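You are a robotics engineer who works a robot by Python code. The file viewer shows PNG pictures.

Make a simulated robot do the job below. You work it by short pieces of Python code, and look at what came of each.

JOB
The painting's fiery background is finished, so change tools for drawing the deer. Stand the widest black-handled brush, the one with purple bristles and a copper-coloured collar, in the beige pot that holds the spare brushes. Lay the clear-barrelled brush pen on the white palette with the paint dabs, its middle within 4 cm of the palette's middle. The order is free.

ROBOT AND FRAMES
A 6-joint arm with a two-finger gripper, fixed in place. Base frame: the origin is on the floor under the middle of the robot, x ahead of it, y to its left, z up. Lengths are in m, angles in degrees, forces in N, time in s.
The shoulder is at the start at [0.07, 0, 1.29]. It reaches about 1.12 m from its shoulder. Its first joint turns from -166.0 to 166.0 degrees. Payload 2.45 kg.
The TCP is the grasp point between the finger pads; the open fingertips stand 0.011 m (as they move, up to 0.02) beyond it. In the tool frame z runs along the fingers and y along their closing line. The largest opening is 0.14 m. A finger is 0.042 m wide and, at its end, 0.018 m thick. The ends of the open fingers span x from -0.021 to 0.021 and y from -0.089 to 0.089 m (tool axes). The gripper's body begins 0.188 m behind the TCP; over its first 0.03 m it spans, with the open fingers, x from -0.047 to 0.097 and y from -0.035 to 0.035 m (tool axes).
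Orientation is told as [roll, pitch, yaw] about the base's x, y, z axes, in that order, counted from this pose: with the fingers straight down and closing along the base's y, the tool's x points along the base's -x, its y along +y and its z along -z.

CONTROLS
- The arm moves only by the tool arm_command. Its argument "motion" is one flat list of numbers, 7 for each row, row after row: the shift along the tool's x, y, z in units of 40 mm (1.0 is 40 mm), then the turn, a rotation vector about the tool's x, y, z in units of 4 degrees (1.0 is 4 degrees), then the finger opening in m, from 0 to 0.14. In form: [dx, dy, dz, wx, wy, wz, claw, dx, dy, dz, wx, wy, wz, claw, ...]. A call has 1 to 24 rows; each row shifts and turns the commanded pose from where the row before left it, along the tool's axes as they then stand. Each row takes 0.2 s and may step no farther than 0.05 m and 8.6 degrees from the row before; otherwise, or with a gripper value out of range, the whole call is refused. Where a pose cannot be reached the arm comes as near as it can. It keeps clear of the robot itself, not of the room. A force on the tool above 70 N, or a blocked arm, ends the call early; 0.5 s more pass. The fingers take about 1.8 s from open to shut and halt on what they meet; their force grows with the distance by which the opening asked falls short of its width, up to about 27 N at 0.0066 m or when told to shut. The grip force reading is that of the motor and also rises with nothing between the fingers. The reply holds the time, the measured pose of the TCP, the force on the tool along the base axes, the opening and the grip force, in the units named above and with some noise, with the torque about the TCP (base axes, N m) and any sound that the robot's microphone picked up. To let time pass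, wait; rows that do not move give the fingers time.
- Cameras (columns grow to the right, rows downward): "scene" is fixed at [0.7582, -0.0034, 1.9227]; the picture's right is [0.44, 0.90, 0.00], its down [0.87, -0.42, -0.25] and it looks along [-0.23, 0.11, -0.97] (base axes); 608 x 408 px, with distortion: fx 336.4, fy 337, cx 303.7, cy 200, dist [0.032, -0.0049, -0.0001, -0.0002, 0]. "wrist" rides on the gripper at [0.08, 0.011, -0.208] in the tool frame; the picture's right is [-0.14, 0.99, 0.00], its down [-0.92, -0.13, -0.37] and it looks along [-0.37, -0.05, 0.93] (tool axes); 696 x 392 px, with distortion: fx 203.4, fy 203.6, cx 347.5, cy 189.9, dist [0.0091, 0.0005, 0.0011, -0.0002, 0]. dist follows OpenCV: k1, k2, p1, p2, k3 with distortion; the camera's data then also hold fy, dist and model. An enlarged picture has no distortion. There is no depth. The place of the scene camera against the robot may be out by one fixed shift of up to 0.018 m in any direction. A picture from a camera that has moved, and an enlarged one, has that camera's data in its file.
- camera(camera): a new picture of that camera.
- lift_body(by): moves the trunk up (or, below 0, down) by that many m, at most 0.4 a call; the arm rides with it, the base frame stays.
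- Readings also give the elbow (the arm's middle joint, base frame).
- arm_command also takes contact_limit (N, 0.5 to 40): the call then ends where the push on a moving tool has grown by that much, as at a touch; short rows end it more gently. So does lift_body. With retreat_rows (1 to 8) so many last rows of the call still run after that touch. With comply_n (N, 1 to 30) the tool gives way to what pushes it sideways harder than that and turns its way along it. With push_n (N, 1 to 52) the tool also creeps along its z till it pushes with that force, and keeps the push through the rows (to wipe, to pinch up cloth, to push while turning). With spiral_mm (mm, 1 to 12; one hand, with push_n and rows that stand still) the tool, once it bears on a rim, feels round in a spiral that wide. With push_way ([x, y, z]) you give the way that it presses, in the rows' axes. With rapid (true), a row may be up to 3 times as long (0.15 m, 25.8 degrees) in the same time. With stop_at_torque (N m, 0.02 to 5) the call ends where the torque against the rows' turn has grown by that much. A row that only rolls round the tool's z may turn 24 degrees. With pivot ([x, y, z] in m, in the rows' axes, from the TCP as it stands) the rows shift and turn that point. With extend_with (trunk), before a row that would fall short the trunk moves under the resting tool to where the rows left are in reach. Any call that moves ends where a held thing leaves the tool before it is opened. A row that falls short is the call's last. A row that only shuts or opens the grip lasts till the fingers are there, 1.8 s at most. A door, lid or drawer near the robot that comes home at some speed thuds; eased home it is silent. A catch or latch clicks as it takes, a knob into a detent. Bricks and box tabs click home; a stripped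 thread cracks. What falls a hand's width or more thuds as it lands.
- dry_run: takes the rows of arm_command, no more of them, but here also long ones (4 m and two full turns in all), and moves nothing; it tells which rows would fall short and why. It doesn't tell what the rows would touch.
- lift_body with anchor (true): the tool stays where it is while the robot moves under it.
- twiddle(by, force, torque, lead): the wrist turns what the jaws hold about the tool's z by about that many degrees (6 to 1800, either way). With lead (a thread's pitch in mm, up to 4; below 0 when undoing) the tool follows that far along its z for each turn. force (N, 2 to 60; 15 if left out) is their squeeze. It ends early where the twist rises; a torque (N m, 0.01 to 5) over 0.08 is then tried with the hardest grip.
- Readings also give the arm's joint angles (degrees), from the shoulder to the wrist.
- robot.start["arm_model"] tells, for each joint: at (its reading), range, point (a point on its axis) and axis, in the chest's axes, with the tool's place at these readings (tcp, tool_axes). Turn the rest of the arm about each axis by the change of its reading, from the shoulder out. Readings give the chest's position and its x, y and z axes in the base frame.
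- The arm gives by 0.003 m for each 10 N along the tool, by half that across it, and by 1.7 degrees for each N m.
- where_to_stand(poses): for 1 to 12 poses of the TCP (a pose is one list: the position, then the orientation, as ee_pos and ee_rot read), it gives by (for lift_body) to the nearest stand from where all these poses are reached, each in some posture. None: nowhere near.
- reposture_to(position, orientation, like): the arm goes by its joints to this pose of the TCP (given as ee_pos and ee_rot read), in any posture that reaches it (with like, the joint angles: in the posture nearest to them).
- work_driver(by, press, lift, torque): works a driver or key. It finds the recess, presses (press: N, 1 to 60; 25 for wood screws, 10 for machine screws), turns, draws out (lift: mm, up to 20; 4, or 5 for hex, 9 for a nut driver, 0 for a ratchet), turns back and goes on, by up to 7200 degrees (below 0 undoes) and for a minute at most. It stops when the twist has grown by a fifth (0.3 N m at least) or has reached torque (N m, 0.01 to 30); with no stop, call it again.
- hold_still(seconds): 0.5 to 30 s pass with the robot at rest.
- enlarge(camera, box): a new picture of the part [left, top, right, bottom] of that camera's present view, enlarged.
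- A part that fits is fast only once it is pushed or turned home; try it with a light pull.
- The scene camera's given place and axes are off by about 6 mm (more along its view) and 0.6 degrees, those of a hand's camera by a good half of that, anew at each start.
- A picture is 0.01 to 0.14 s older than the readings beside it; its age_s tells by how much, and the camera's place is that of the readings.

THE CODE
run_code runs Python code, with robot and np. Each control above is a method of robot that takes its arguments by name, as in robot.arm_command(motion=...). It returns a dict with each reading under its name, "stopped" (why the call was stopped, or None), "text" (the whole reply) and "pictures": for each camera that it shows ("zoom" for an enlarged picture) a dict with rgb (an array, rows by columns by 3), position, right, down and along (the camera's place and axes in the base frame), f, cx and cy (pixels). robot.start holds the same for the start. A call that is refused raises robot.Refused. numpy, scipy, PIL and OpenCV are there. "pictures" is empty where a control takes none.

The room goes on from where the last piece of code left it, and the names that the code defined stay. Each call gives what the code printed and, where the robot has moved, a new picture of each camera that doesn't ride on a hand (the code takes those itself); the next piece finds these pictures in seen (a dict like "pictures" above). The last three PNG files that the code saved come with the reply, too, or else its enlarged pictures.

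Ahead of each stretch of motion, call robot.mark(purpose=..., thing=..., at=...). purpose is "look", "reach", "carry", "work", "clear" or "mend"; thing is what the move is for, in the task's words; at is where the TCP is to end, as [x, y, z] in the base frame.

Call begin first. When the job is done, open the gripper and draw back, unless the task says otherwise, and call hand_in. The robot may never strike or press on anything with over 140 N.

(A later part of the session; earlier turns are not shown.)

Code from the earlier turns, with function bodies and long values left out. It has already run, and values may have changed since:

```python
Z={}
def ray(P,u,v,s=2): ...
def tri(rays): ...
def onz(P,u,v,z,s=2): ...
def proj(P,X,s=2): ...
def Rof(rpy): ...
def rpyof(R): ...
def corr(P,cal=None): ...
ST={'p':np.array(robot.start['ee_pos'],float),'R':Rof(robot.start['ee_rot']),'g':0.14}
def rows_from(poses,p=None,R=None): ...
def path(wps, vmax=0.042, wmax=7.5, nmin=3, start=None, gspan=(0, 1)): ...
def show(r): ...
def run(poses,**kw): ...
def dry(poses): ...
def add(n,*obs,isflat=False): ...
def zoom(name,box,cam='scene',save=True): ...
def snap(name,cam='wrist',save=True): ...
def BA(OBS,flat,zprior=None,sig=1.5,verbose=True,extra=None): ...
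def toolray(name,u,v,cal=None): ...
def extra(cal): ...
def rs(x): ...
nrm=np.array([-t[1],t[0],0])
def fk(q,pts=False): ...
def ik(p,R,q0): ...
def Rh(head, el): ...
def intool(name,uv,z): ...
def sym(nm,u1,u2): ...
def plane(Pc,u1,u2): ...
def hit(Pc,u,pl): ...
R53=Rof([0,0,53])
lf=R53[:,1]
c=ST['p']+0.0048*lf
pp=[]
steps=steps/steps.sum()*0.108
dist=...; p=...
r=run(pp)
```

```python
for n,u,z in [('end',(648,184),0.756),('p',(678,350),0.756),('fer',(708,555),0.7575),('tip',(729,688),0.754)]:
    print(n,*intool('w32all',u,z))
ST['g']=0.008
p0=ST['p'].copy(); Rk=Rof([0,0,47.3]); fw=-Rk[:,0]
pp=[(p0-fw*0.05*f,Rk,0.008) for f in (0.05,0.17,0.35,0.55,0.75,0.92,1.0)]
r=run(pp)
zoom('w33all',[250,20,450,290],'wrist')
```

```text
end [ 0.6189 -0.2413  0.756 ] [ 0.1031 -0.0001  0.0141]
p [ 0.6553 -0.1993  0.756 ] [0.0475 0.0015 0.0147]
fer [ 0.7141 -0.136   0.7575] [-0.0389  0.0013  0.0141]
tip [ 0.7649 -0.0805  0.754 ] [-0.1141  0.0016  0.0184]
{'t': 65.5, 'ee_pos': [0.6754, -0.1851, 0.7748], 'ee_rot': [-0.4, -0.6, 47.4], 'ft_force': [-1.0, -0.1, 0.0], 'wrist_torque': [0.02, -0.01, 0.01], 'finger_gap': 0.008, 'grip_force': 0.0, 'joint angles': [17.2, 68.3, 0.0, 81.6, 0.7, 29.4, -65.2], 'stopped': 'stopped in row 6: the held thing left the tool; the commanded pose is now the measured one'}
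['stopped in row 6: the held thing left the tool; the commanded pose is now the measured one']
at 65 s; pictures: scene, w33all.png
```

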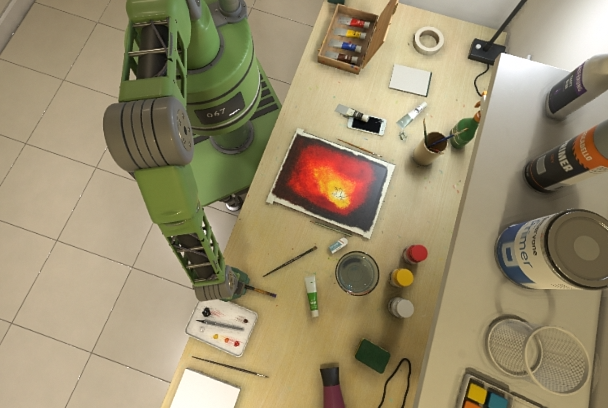

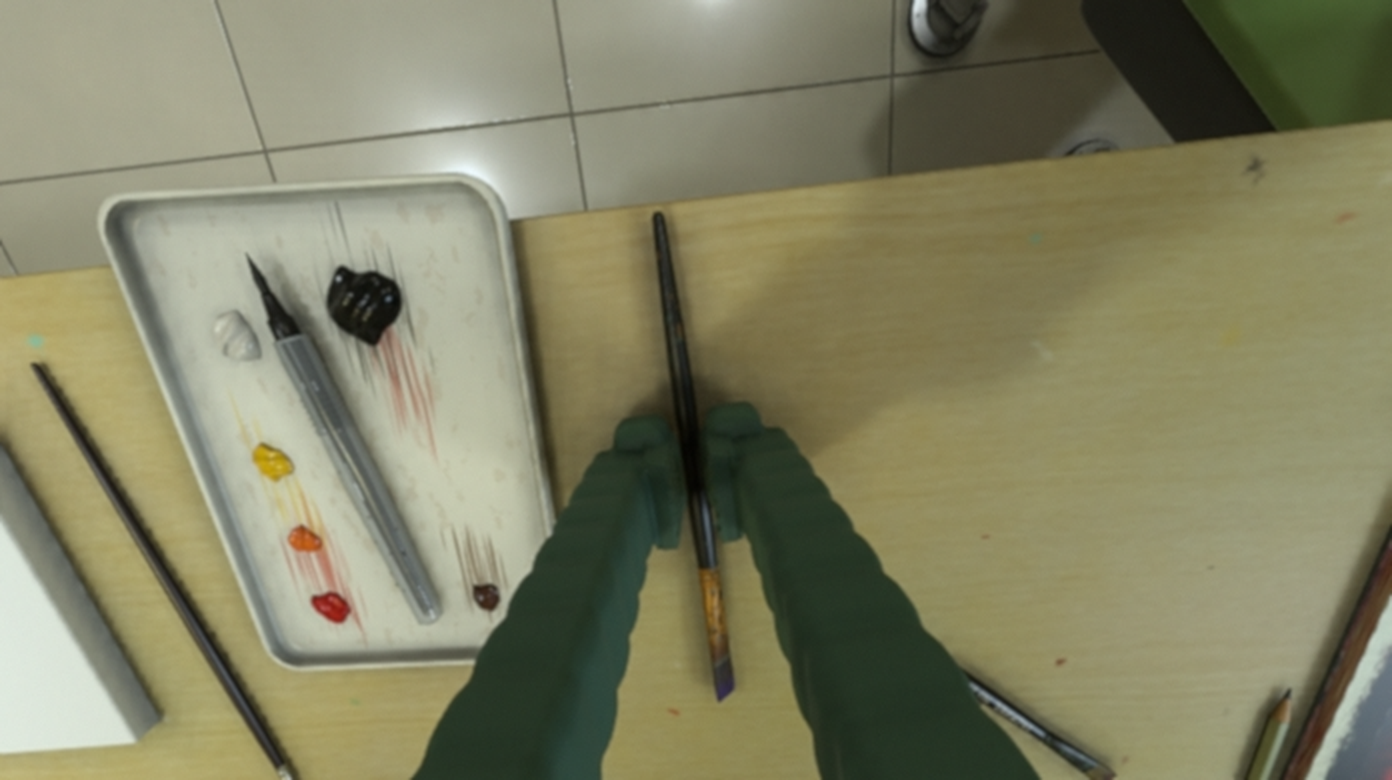

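```python
for n,u,z in [('end',(659,212),0.756),('p',(683,370),0.756),('fer',(709,569),0.7575),('tip',(727,696),0.754)]:
    print(n,*intool('w33all',u,z))
Wc=corr(Z['w33all']); e_=onz(Wc,659,212,0.756); f_=onz(Wc,709,569,0.7575)
fw=f_-e_; fw[2]=0; fw/=np.linalg.norm(fw); hd=np.degrees(np.arctan2(fw[1],fw[0])); print(hd,e_@nrm)
c=e_+0.122*fw; Rk=Rof([0,0,hd])
robot.mark(purpose='mend',thing='widest black-handled brush (take it between the fingertips again)',at=[float(c[0]),float(c[1]),0.770])
p0=ST['p'].copy(); ST['g']=0.008
r=run([(p0+[0,0,0.002],Rk,0.016),(p0*0.6+0.4*np.array([c[0],c[1],0.781]),Rk,0.016),(p0*0.2+0.8*np.array([c[0],c[1],0.779]),Rk,0.016),(np.array([c[0],c[1],0.776]),Rk,0.016)])
r=run([(np.array([c[0],c[1],z]),Rk,0.016) for z in (0.773,0.771,0.7695,0.768,0.766)],contact_limit=3)
zoom('w34br',[305,120,405,225],'wrist')
```

```text
end [ 0.6102 -0.2529  0.756 ] [0.0943 0.0022 0.0178]
p [ 0.6474 -0.2123  0.756 ] [0.0392 0.0023 0.0184]
fer [ 0.7074 -0.1495  0.7575] [-0.0477  0.0007  0.0178]
tip [ 0.7583 -0.0955  0.754 ] [-0.1218 -0.0002  0.0221]
46.766976864844956 0.2516490608119951
{'t': 66.8, 'ee_pos': [0.6924, -0.1644, 0.7764], 'ee_rot': [-0.1, 0.2, 46.9], 'ft_force': [0.1, -0.1, -0.9], 'wrist_torque': [-0.04, -0.02, 0.02], 'finger_gap': 0.0162, 'grip_force': 0.0, 'joint angles': [14.8, 69.5, 0.0, 78.1, -0.2, 32.3, -61.4], 'stopped': None}
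{'t': 68.3, 'ee_pos': [0.6922, -0.1651, 0.7705], 'ee_rot': [-0.1, 0.1, 46.9], 'ft_force': [-0.5, -0.4, 2.1], 'wrist_torque': [0.03, -0.04, -0.01], 'finger_gap': 0.0162, 'grip_force': 0.2, 'joint angles': [14.8, 70.1, 0.0, 77.7, -0.1, 32.1, -61.6], 'stopped': "stopped in row 5: the force on the tool changed by as much as was asked; the commanded pose now lies on the row's line, as far along as the tool got"}
["stopped in row 5: the force on the tool changed by as much as was asked; the commanded pose now lies on the row's line, as far along as the tool got"]
at 68 s; pictures: scene, w34br.png
```

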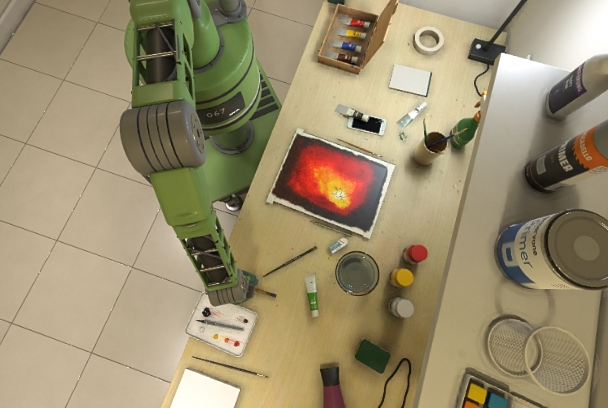

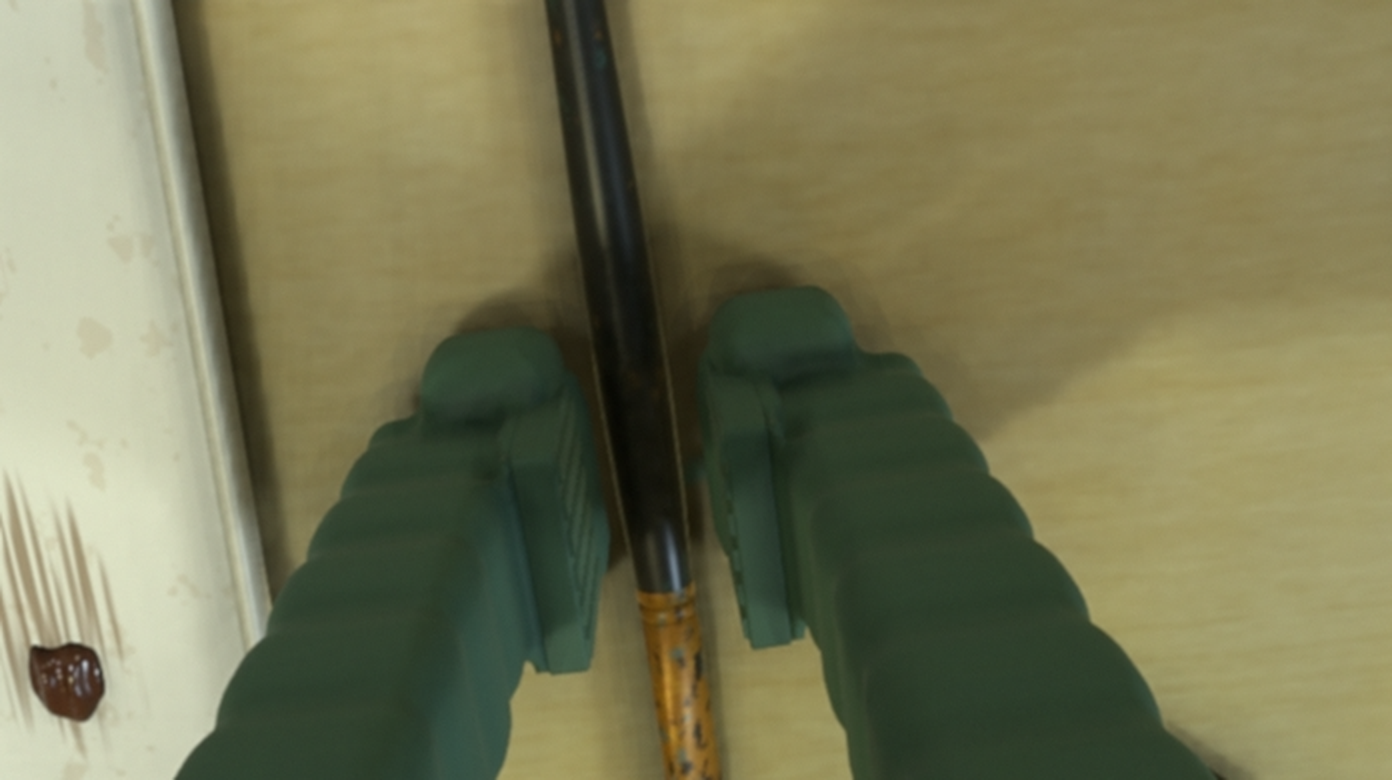

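```python
ST['p']=np.array([c[0],c[1],0.7705]); ST['R']=Rk
p1=ST['p']+[0,0,-0.0028]
r=run([(p1,Rk,0.016),(p1,Rk,0.016),(p1,Rk,0.0075)])
zoom('w35br',[305,120,405,225],'wrist')
```

```text
{'t': 69.7, 'ee_pos': [0.6922, -0.1639, 0.7711], 'ee_rot': [-0.2, 0.0, 46.8], 'ft_force': [-0.6, 0.3, 10.1], 'wrist_torque': [-0.1, 0.09, 0.01], 'finger_gap': 0.0094, 'grip_force': 11.4, 'joint angles': [14.8, 70.2, 0.0, 77.4, -0.1, 32.4, -61.5], 'stopped': None}
['mean force: [-1.06, 0.5, 7.1]']
at 70 s; pictures: scene, w35br.png
```

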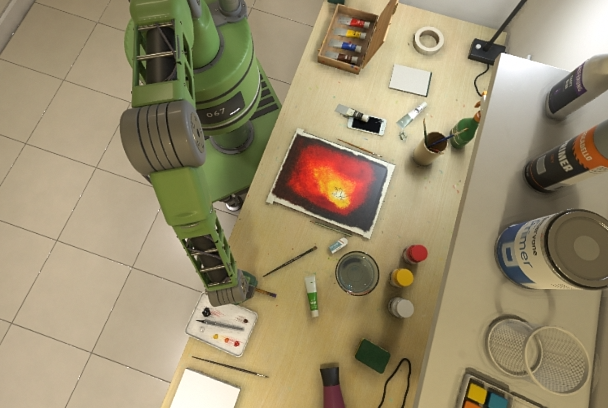

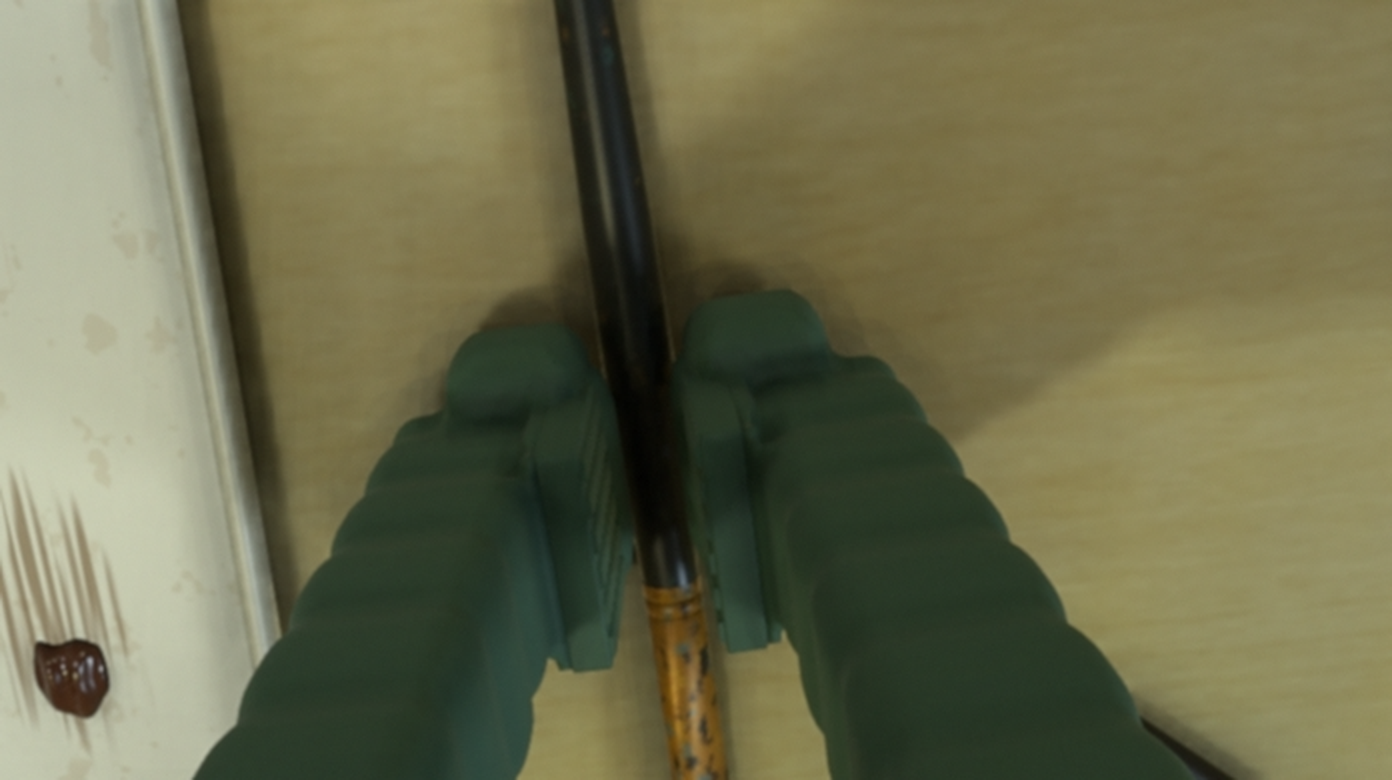

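```python
p0=ST['p'].copy()
robot.mark(purpose='work',thing='widest black-handled brush (slide it till its handle overhangs the desk edge)',at=[float(x) for x in p0-0.083*fw])
st=np.array([0.25,0.6,0.9,1,1,1,1,1,1,0.8,0.5,0.25]); fr=np.cumsum(st)/st.sum()
r=run([(p0-fw*0.083*f,Rk,0.0075) for f in fr],push_n=10)
zoom('w36all',[250,20,450,290],'wrist')
```

```text
{'t': 71.7, 'ee_pos': [0.6642, -0.1969, 0.7736], 'ee_rot': [-0.3, -0.3, 46.9], 'ft_force': [-0.6, -0.5, 0.3], 'wrist_torque': [0.02, -0.01, 0.04], 'finger_gap': 0.0084, 'grip_force': 0.0, 'joint angles': [18.4, 67.9, 0.0, 82.8, 0.2, 28.8, -65.4], 'stopped': 'stopped in row 8: the held thing left the tool; the commanded pose is now the measured one'}
['stopped in row 8: the held thing left the tool; the commanded pose is now the measured one']
at 72 s; pictures: scene, w36all.png
```

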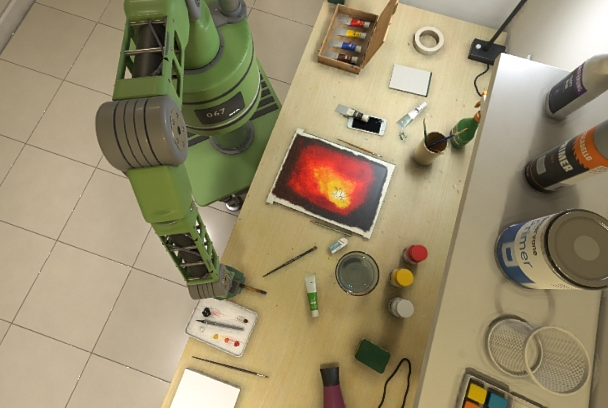

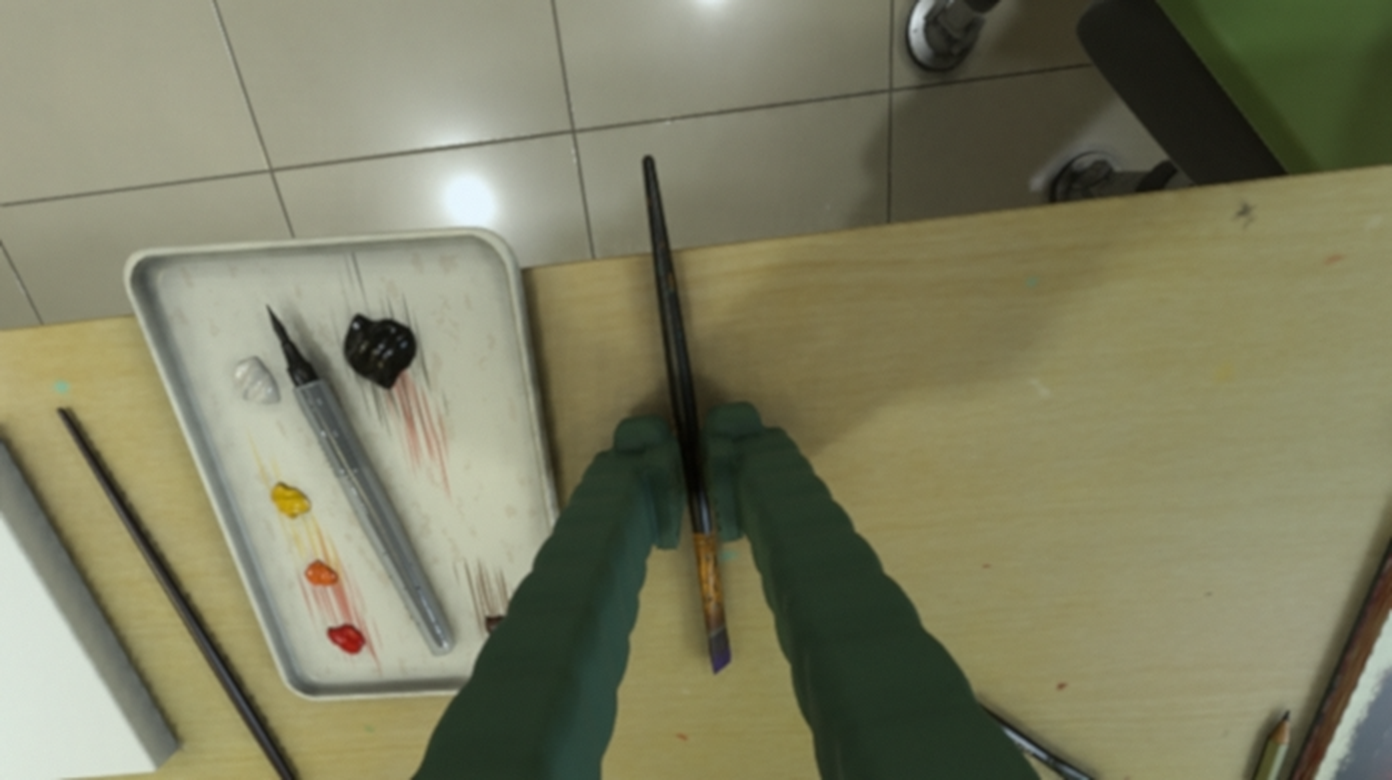

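```python
zoom('w36end',[300,60,390,150],'wrist'); zoom('s36',[175,255,275,335])
Wc=corr(Z['w36all'])
for n,u,z in [('end',(648,156),0.7555),('p',(678,340),0.7555),('fer',(705,534),0.7575),('tip',(722,668),0.754),('edge',(600,259),0.75),('edge',(720,244),0.75),('pal',(522,270),0.761)]:
    x,t_=intool('w36all',u,z); print(n,x,t_,round(x@nrm,4))
```

```text
end [ 0.5868 -0.2772  0.7555] [0.1116 0.0017 0.0175] 0.2179
p [ 0.628  -0.2321  0.7555] [0.0506 0.0025 0.0178] 0.2789
fer [ 0.6839 -0.1737  0.7575] [-0.0303  0.0016  0.0163] 0.3598
tip [ 0.7356 -0.1211  0.754 ] [-0.104  -0.0002  0.0201] 0.4335
edge [ 0.6237 -0.2718  0.75  ] [ 0.0825 -0.0215  0.0233] 0.2478
edge [ 0.5926 -0.2408  0.75  ] [0.0811 0.0224 0.0231] 0.2478
pal [ 0.6424 -0.29    0.761 ] [ 0.0829 -0.0476  0.0124] 0.2482
at 72 s; pictures: w36end.png, s36.png
```

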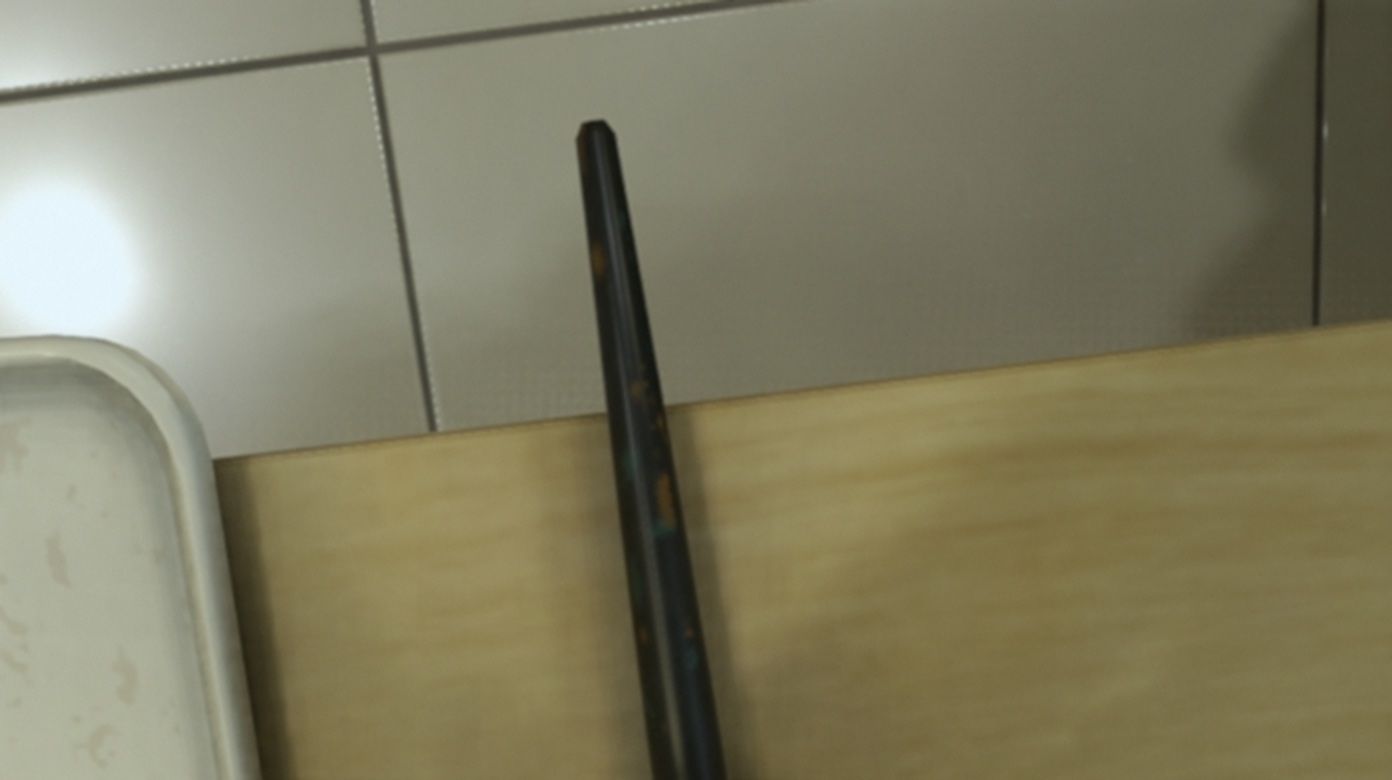

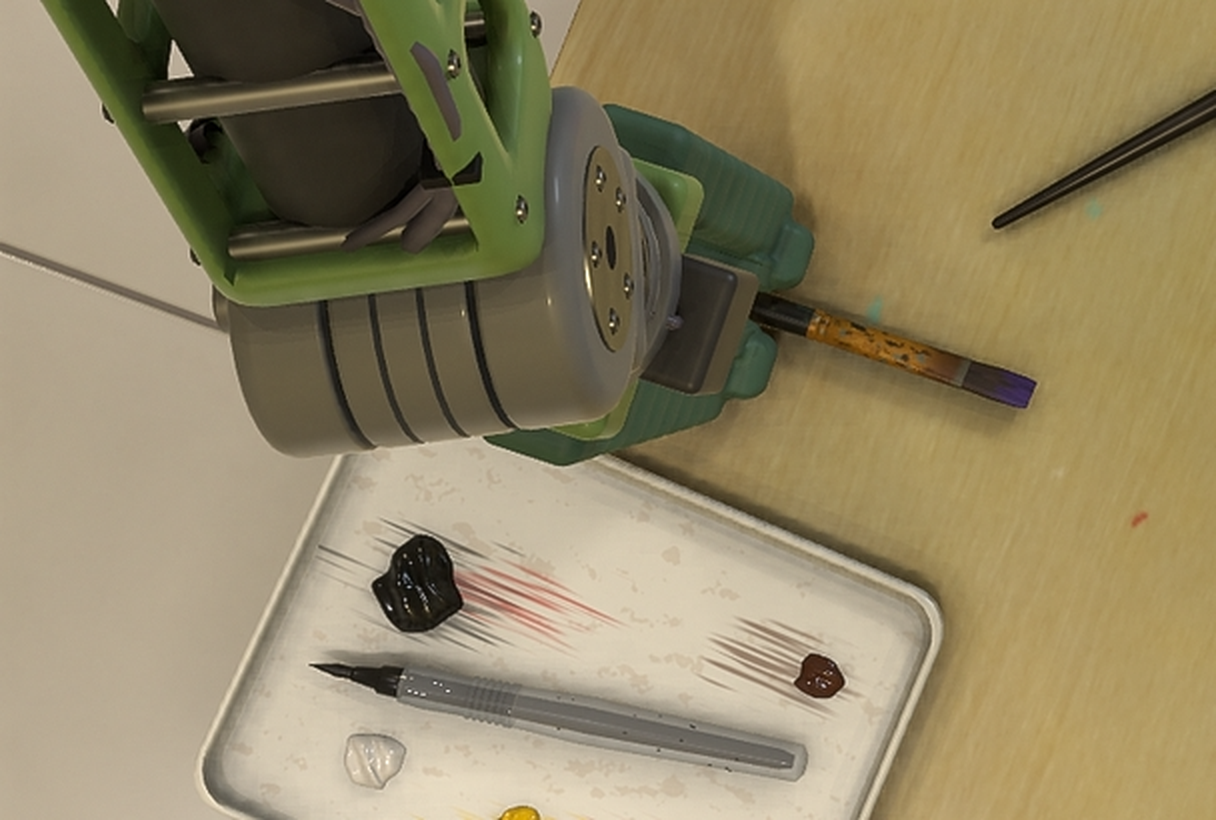

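```python
e_=onz(corr(Z['w36end']),594,121,0.7555); m_=onz(corr(Z['w36end']),686,775,0.7555); print(e_,m_)
fw=m_-e_; fw[2]=0; fw/=np.linalg.norm(fw); hd=np.degrees(np.arctan2(fw[1],fw[0])); print(hd)
hd=46.8; Rk=Rof([0,0,hd]); fw=-Rk[:,0]
c=e_+0.0035*fw; print(c,c@nrm)
robot.mark(purpose='reach',thing='widest black-handled brush (overhanging handle end)',at=[float(c[0]),float(c[1]),0.7625])
ST['g']=0.0084; p0=ST['p'].copy()
pp=[(p0+[0,0,0.004],Rk,0.018)]
pp+=path([(p0-0.03*fw+[0,0,0.012],Rk,0.018),([c[0]+0.006*fw[0],c[1]+0.006*fw[1],0.784],Rk,0.018),([c[0],c[1],0.775],Rk,0.018)],vmax=0.028,start=pp[-1])
r=run(pp)
zoom('w37br',[305,120,405,225],'wrist')
```

```text
[ 0.5867 -0.2775  0.7555] [ 0.6378 -0.2243  0.7555]
46.14273286909829
[ 0.5891 -0.2749  0.7555] 0.22118568725178317
{'t': 73.6, 'ee_pos': [0.5881, -0.2763, 0.7759], 'ee_rot': [-0.1, -0.1, 46.9], 'ft_force': [0.8, -0.3, 0.3], 'wrist_torque': [-0.04, -0.01, 0.02], 'finger_gap': 0.0183, 'grip_force': 0.1, 'joint angles': [28.0, 65.0, 0.0, 90.9, 0.1, 24.0, -75.0], 'stopped': None}
at 74 s; pictures: scene, w37br.png
```

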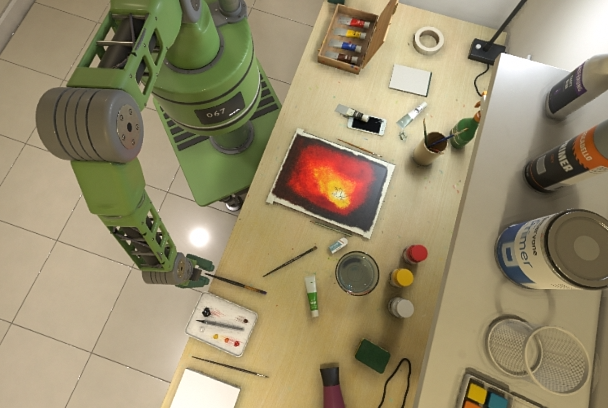

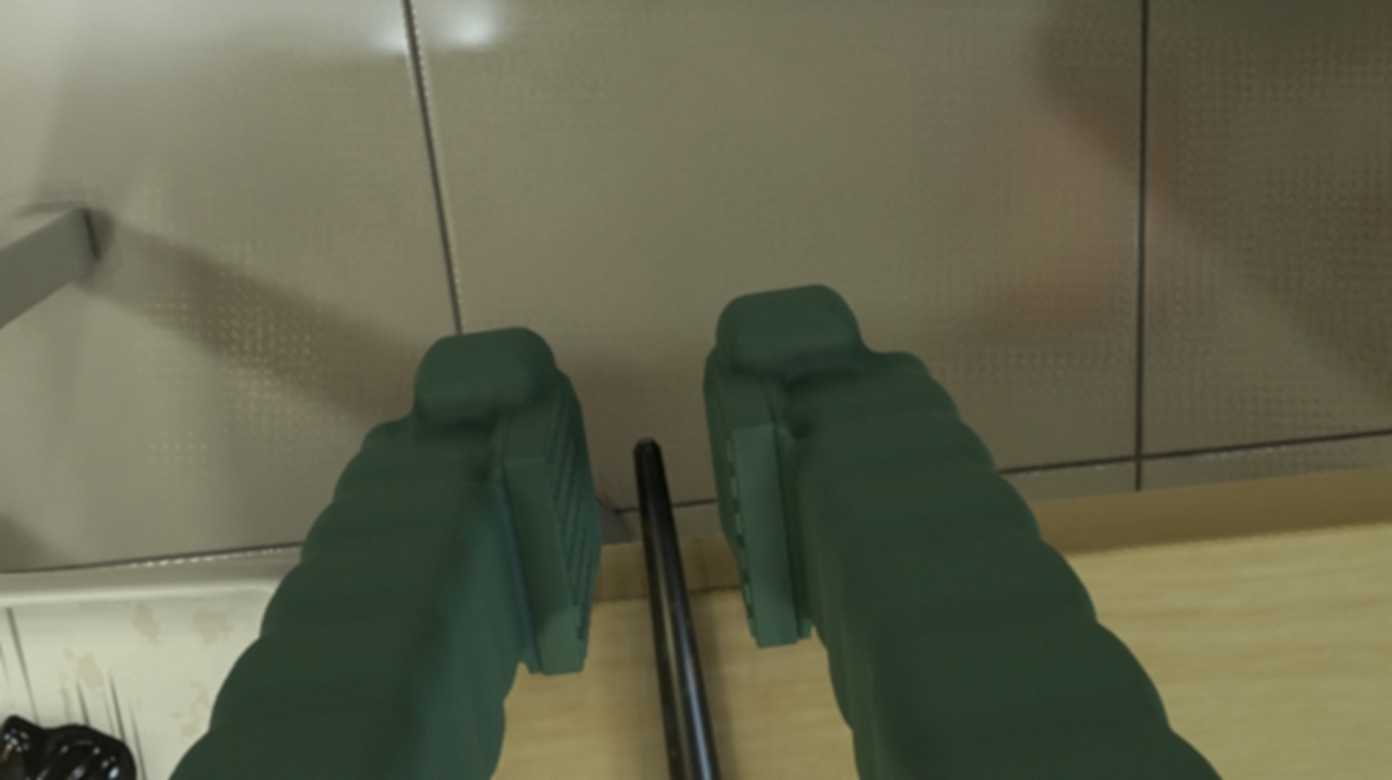

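```python
for n,u,z in [('end',(647,439),0.7555),('p',(690,740),0.7555),('edge',(620,600),0.75),('edge',(720,589),0.75)]:
    x,t_=intool('w37br',u,z); print(n,x,t_,round(x@nrm,4))
zoom('s37',[175,255,275,335],save=False)
c2=c+0.002*fw
r=run([(np.array([c2[0],c2[1],z]),Rk,0.018) for z in (0.771,0.767,0.764,0.762,0.761)],contact_limit=2.5)
zoom('w38br',[305,120,405,225],'wrist'); zoom('s38',[190,260,240,300])
```

```text
end [ 0.5874 -0.2777  0.7555] [ 0.0016 -0.0004  0.0204] 0.218
p [ 0.6256 -0.2376  0.7555] [-0.0539 -0.0009  0.0205] 0.2734
edge [ 0.6143 -0.262   0.75  ] [-0.0283 -0.0093  0.026 ] 0.2481
edge [ 0.6021 -0.2501  0.75  ] [-0.0287  0.0077  0.0259] 0.248
{'t': 74.8, 'ee_pos': [0.5933, -0.2737, 0.7604], 'ee_rot': [-0.1, 0.0, 46.9], 'ft_force': [0.3, -0.4, -0.5], 'wrist_torque': [0.0, -0.01, 0.01], 'finger_gap': 0.0183, 'grip_force': 0.1, 'joint angles': [27.6, 66.8, 0.0, 89.8, -0.1, 23.3, -74.4], 'stopped': None}
at 75 s; pictures: scene, w38br.png, s38.png
```

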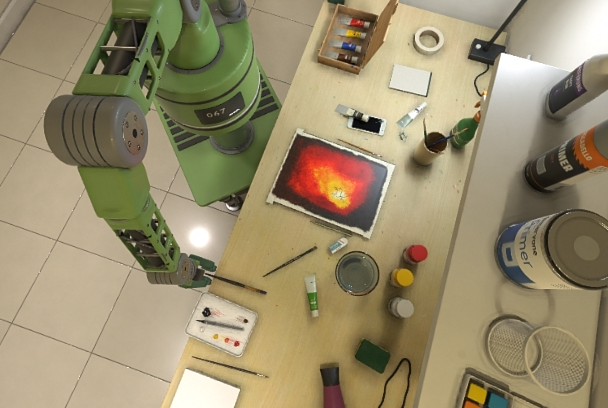

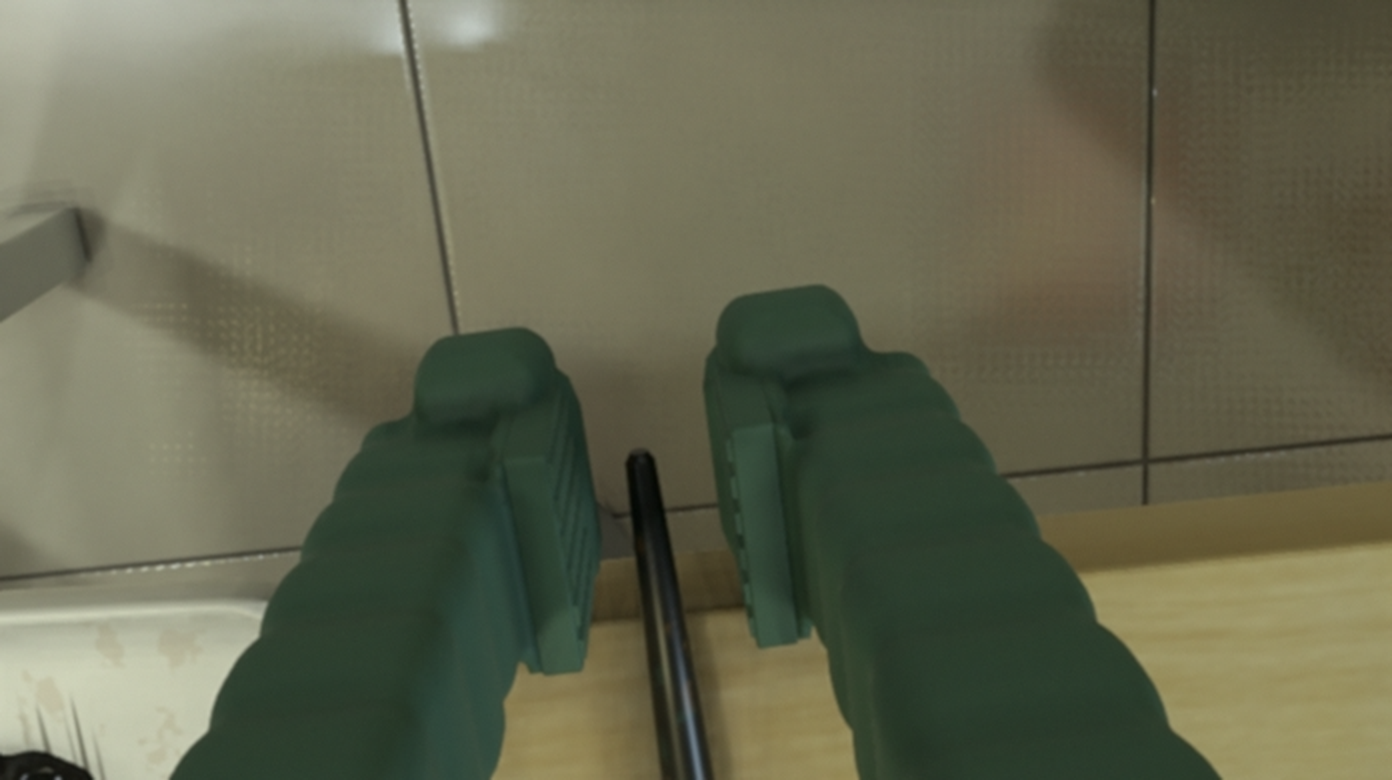

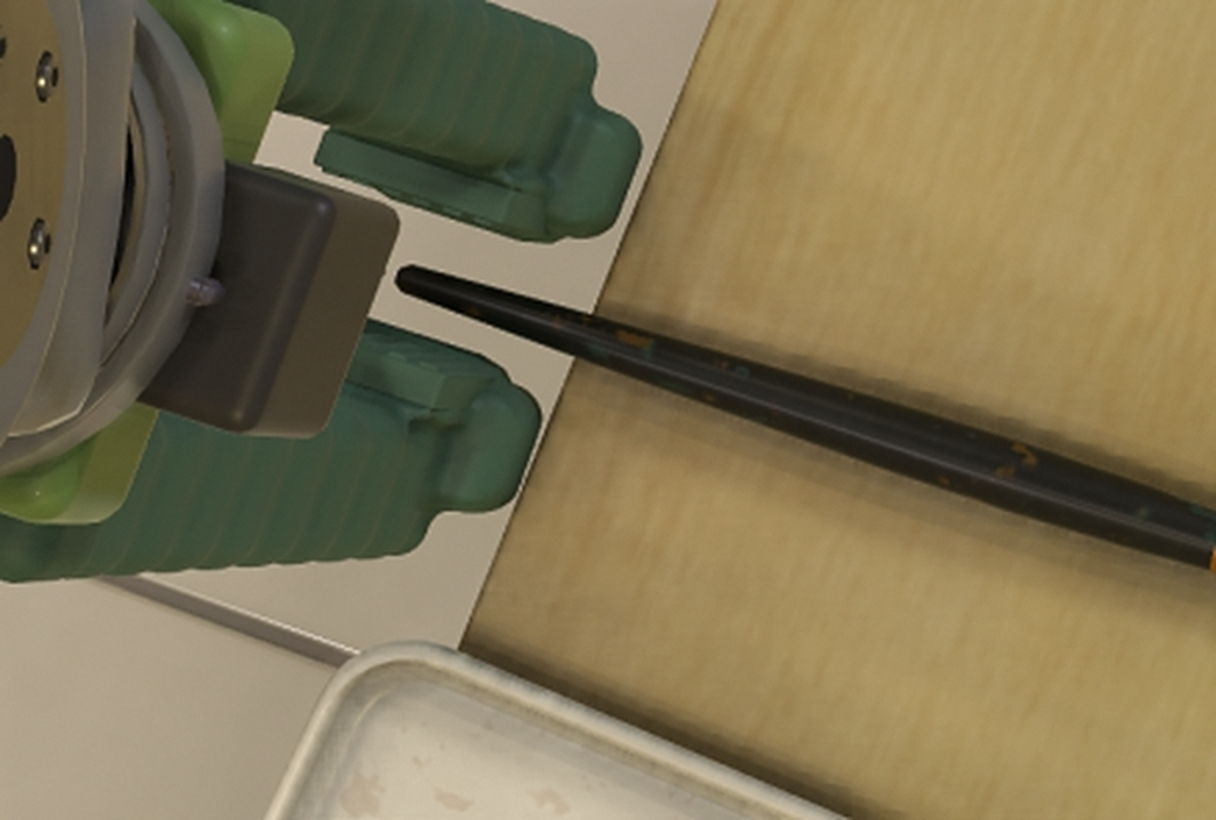

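```python
r=run([(ST['p']-0.0007*fw+[0,0,0.0007],Rk,0.012),(ST['p']-0.0007*fw+[0,0,0.0007],Rk,0.0),(ST['p']-0.0007*fw+[0,0,0.0007],Rk,0.0)])
zoom('w39br',[305,120,405,225],'wrist'); zoom('s39',[190,250,280,315]); zoom('w39all',[290,150,410,330],'wrist')
```

```text
{'t': 76.1, 'ee_pos': [0.5929, -0.2742, 0.7609], 'ee_rot': [-0.1, 0.0, 46.9], 'ft_force': [0.8, 0.2, 0.3], 'wrist_torque': [0.0, -0.01, -0.01], 'finger_gap': 0.0028, 'grip_force': 23.6, 'joint angles': [27.7, 66.7, 0.0, 89.8, -0.1, 23.3, -74.5], 'stopped': None}
['mean force: [0.01, 0.15, 0.26]']
at 76 s; pictures: scene, w39br.png, s39.png, w39all.png
```

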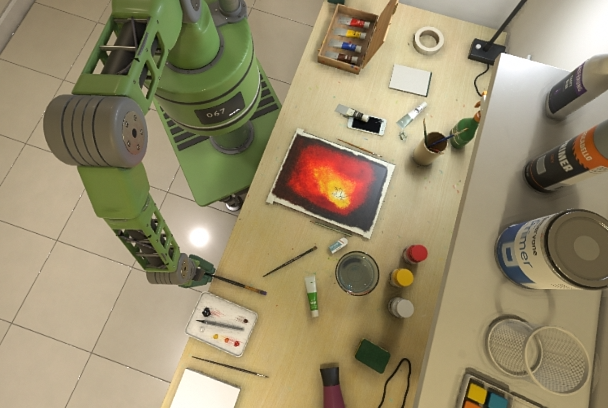

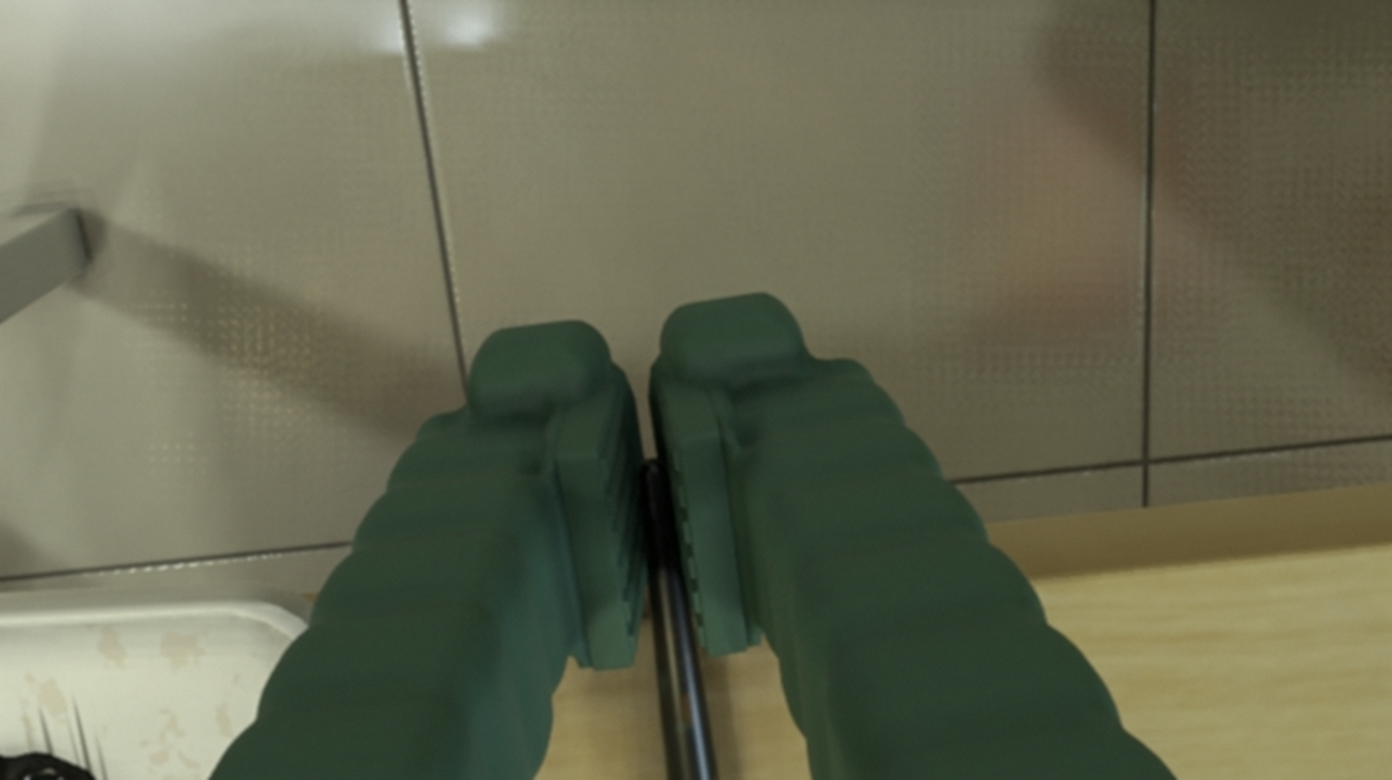

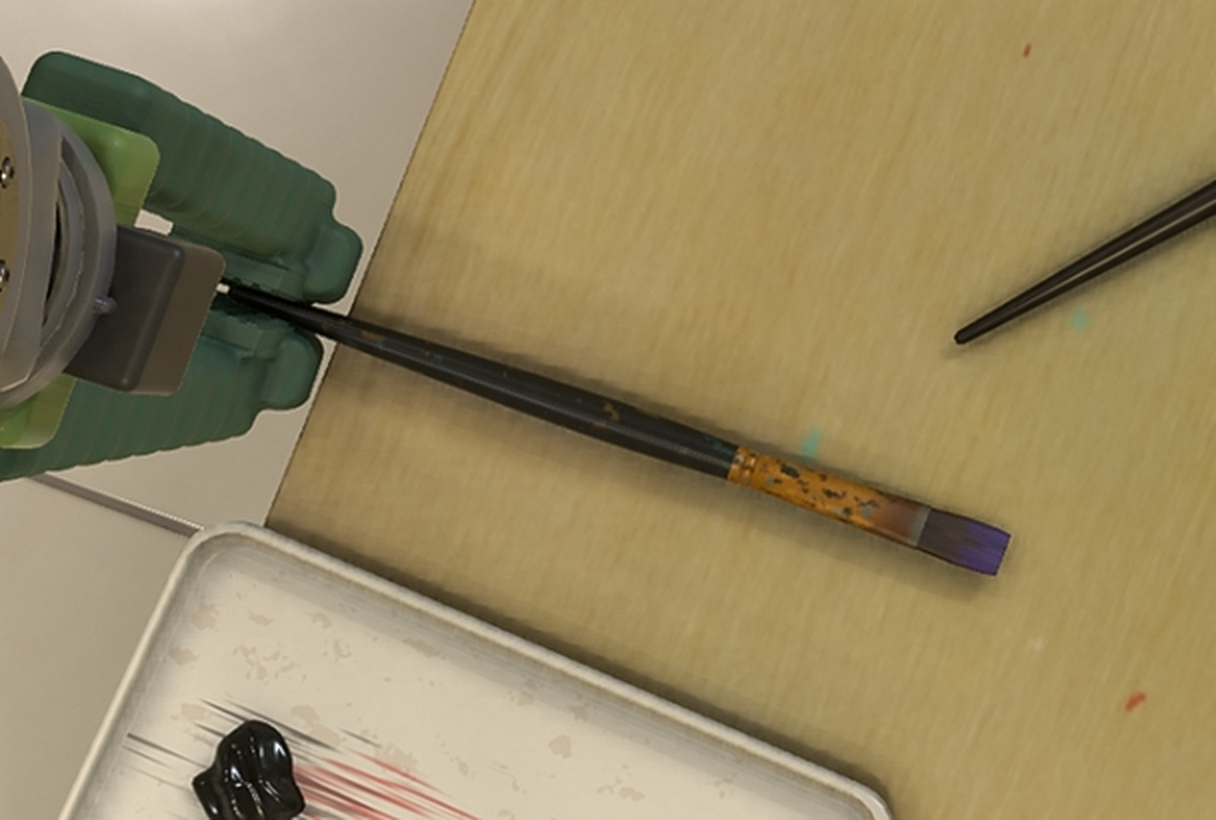

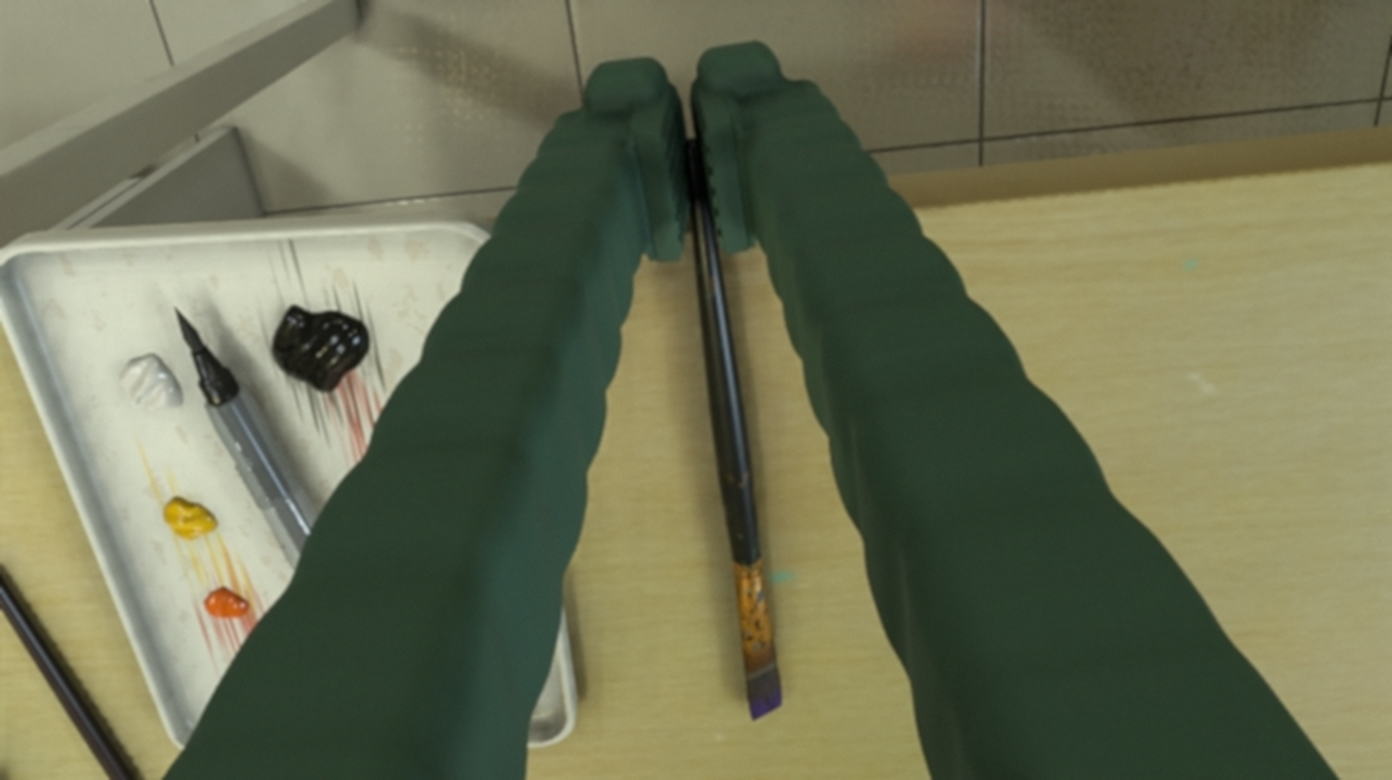

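```python
robot.mark(purpose='carry',thing='widest black-handled brush (rest its head on the palette rim, for a grip at the collar)',at=[0.565,-0.135,0.772])
p0=ST['p'].copy()
r=run([(p0+[0,0,z]-0.0005*fw,Rk,0.0) for z in (0.002,0.007,0.014,0.021,0.025)])
zoom('w40all',[290,150,410,330],'wrist'); zoom('s40',[190,250,280,315])
```

```text
{'t': 77.4, 'ee_pos': [0.5911, -0.2736, 0.787], 'ee_rot': [-0.2, 0.0, 46.9], 'ft_force': [-0.6, -0.7, -0.3], 'wrist_torque': [0.01, 0.01, 0.0], 'finger_gap': 0.0055, 'grip_force': 0.1, 'joint angles': [27.7, 63.6, 0.0, 91.7, -0.1, 24.6, -74.4], 'stopped': None}
at 78 s; pictures: scene, w40all.png, s40.png
```

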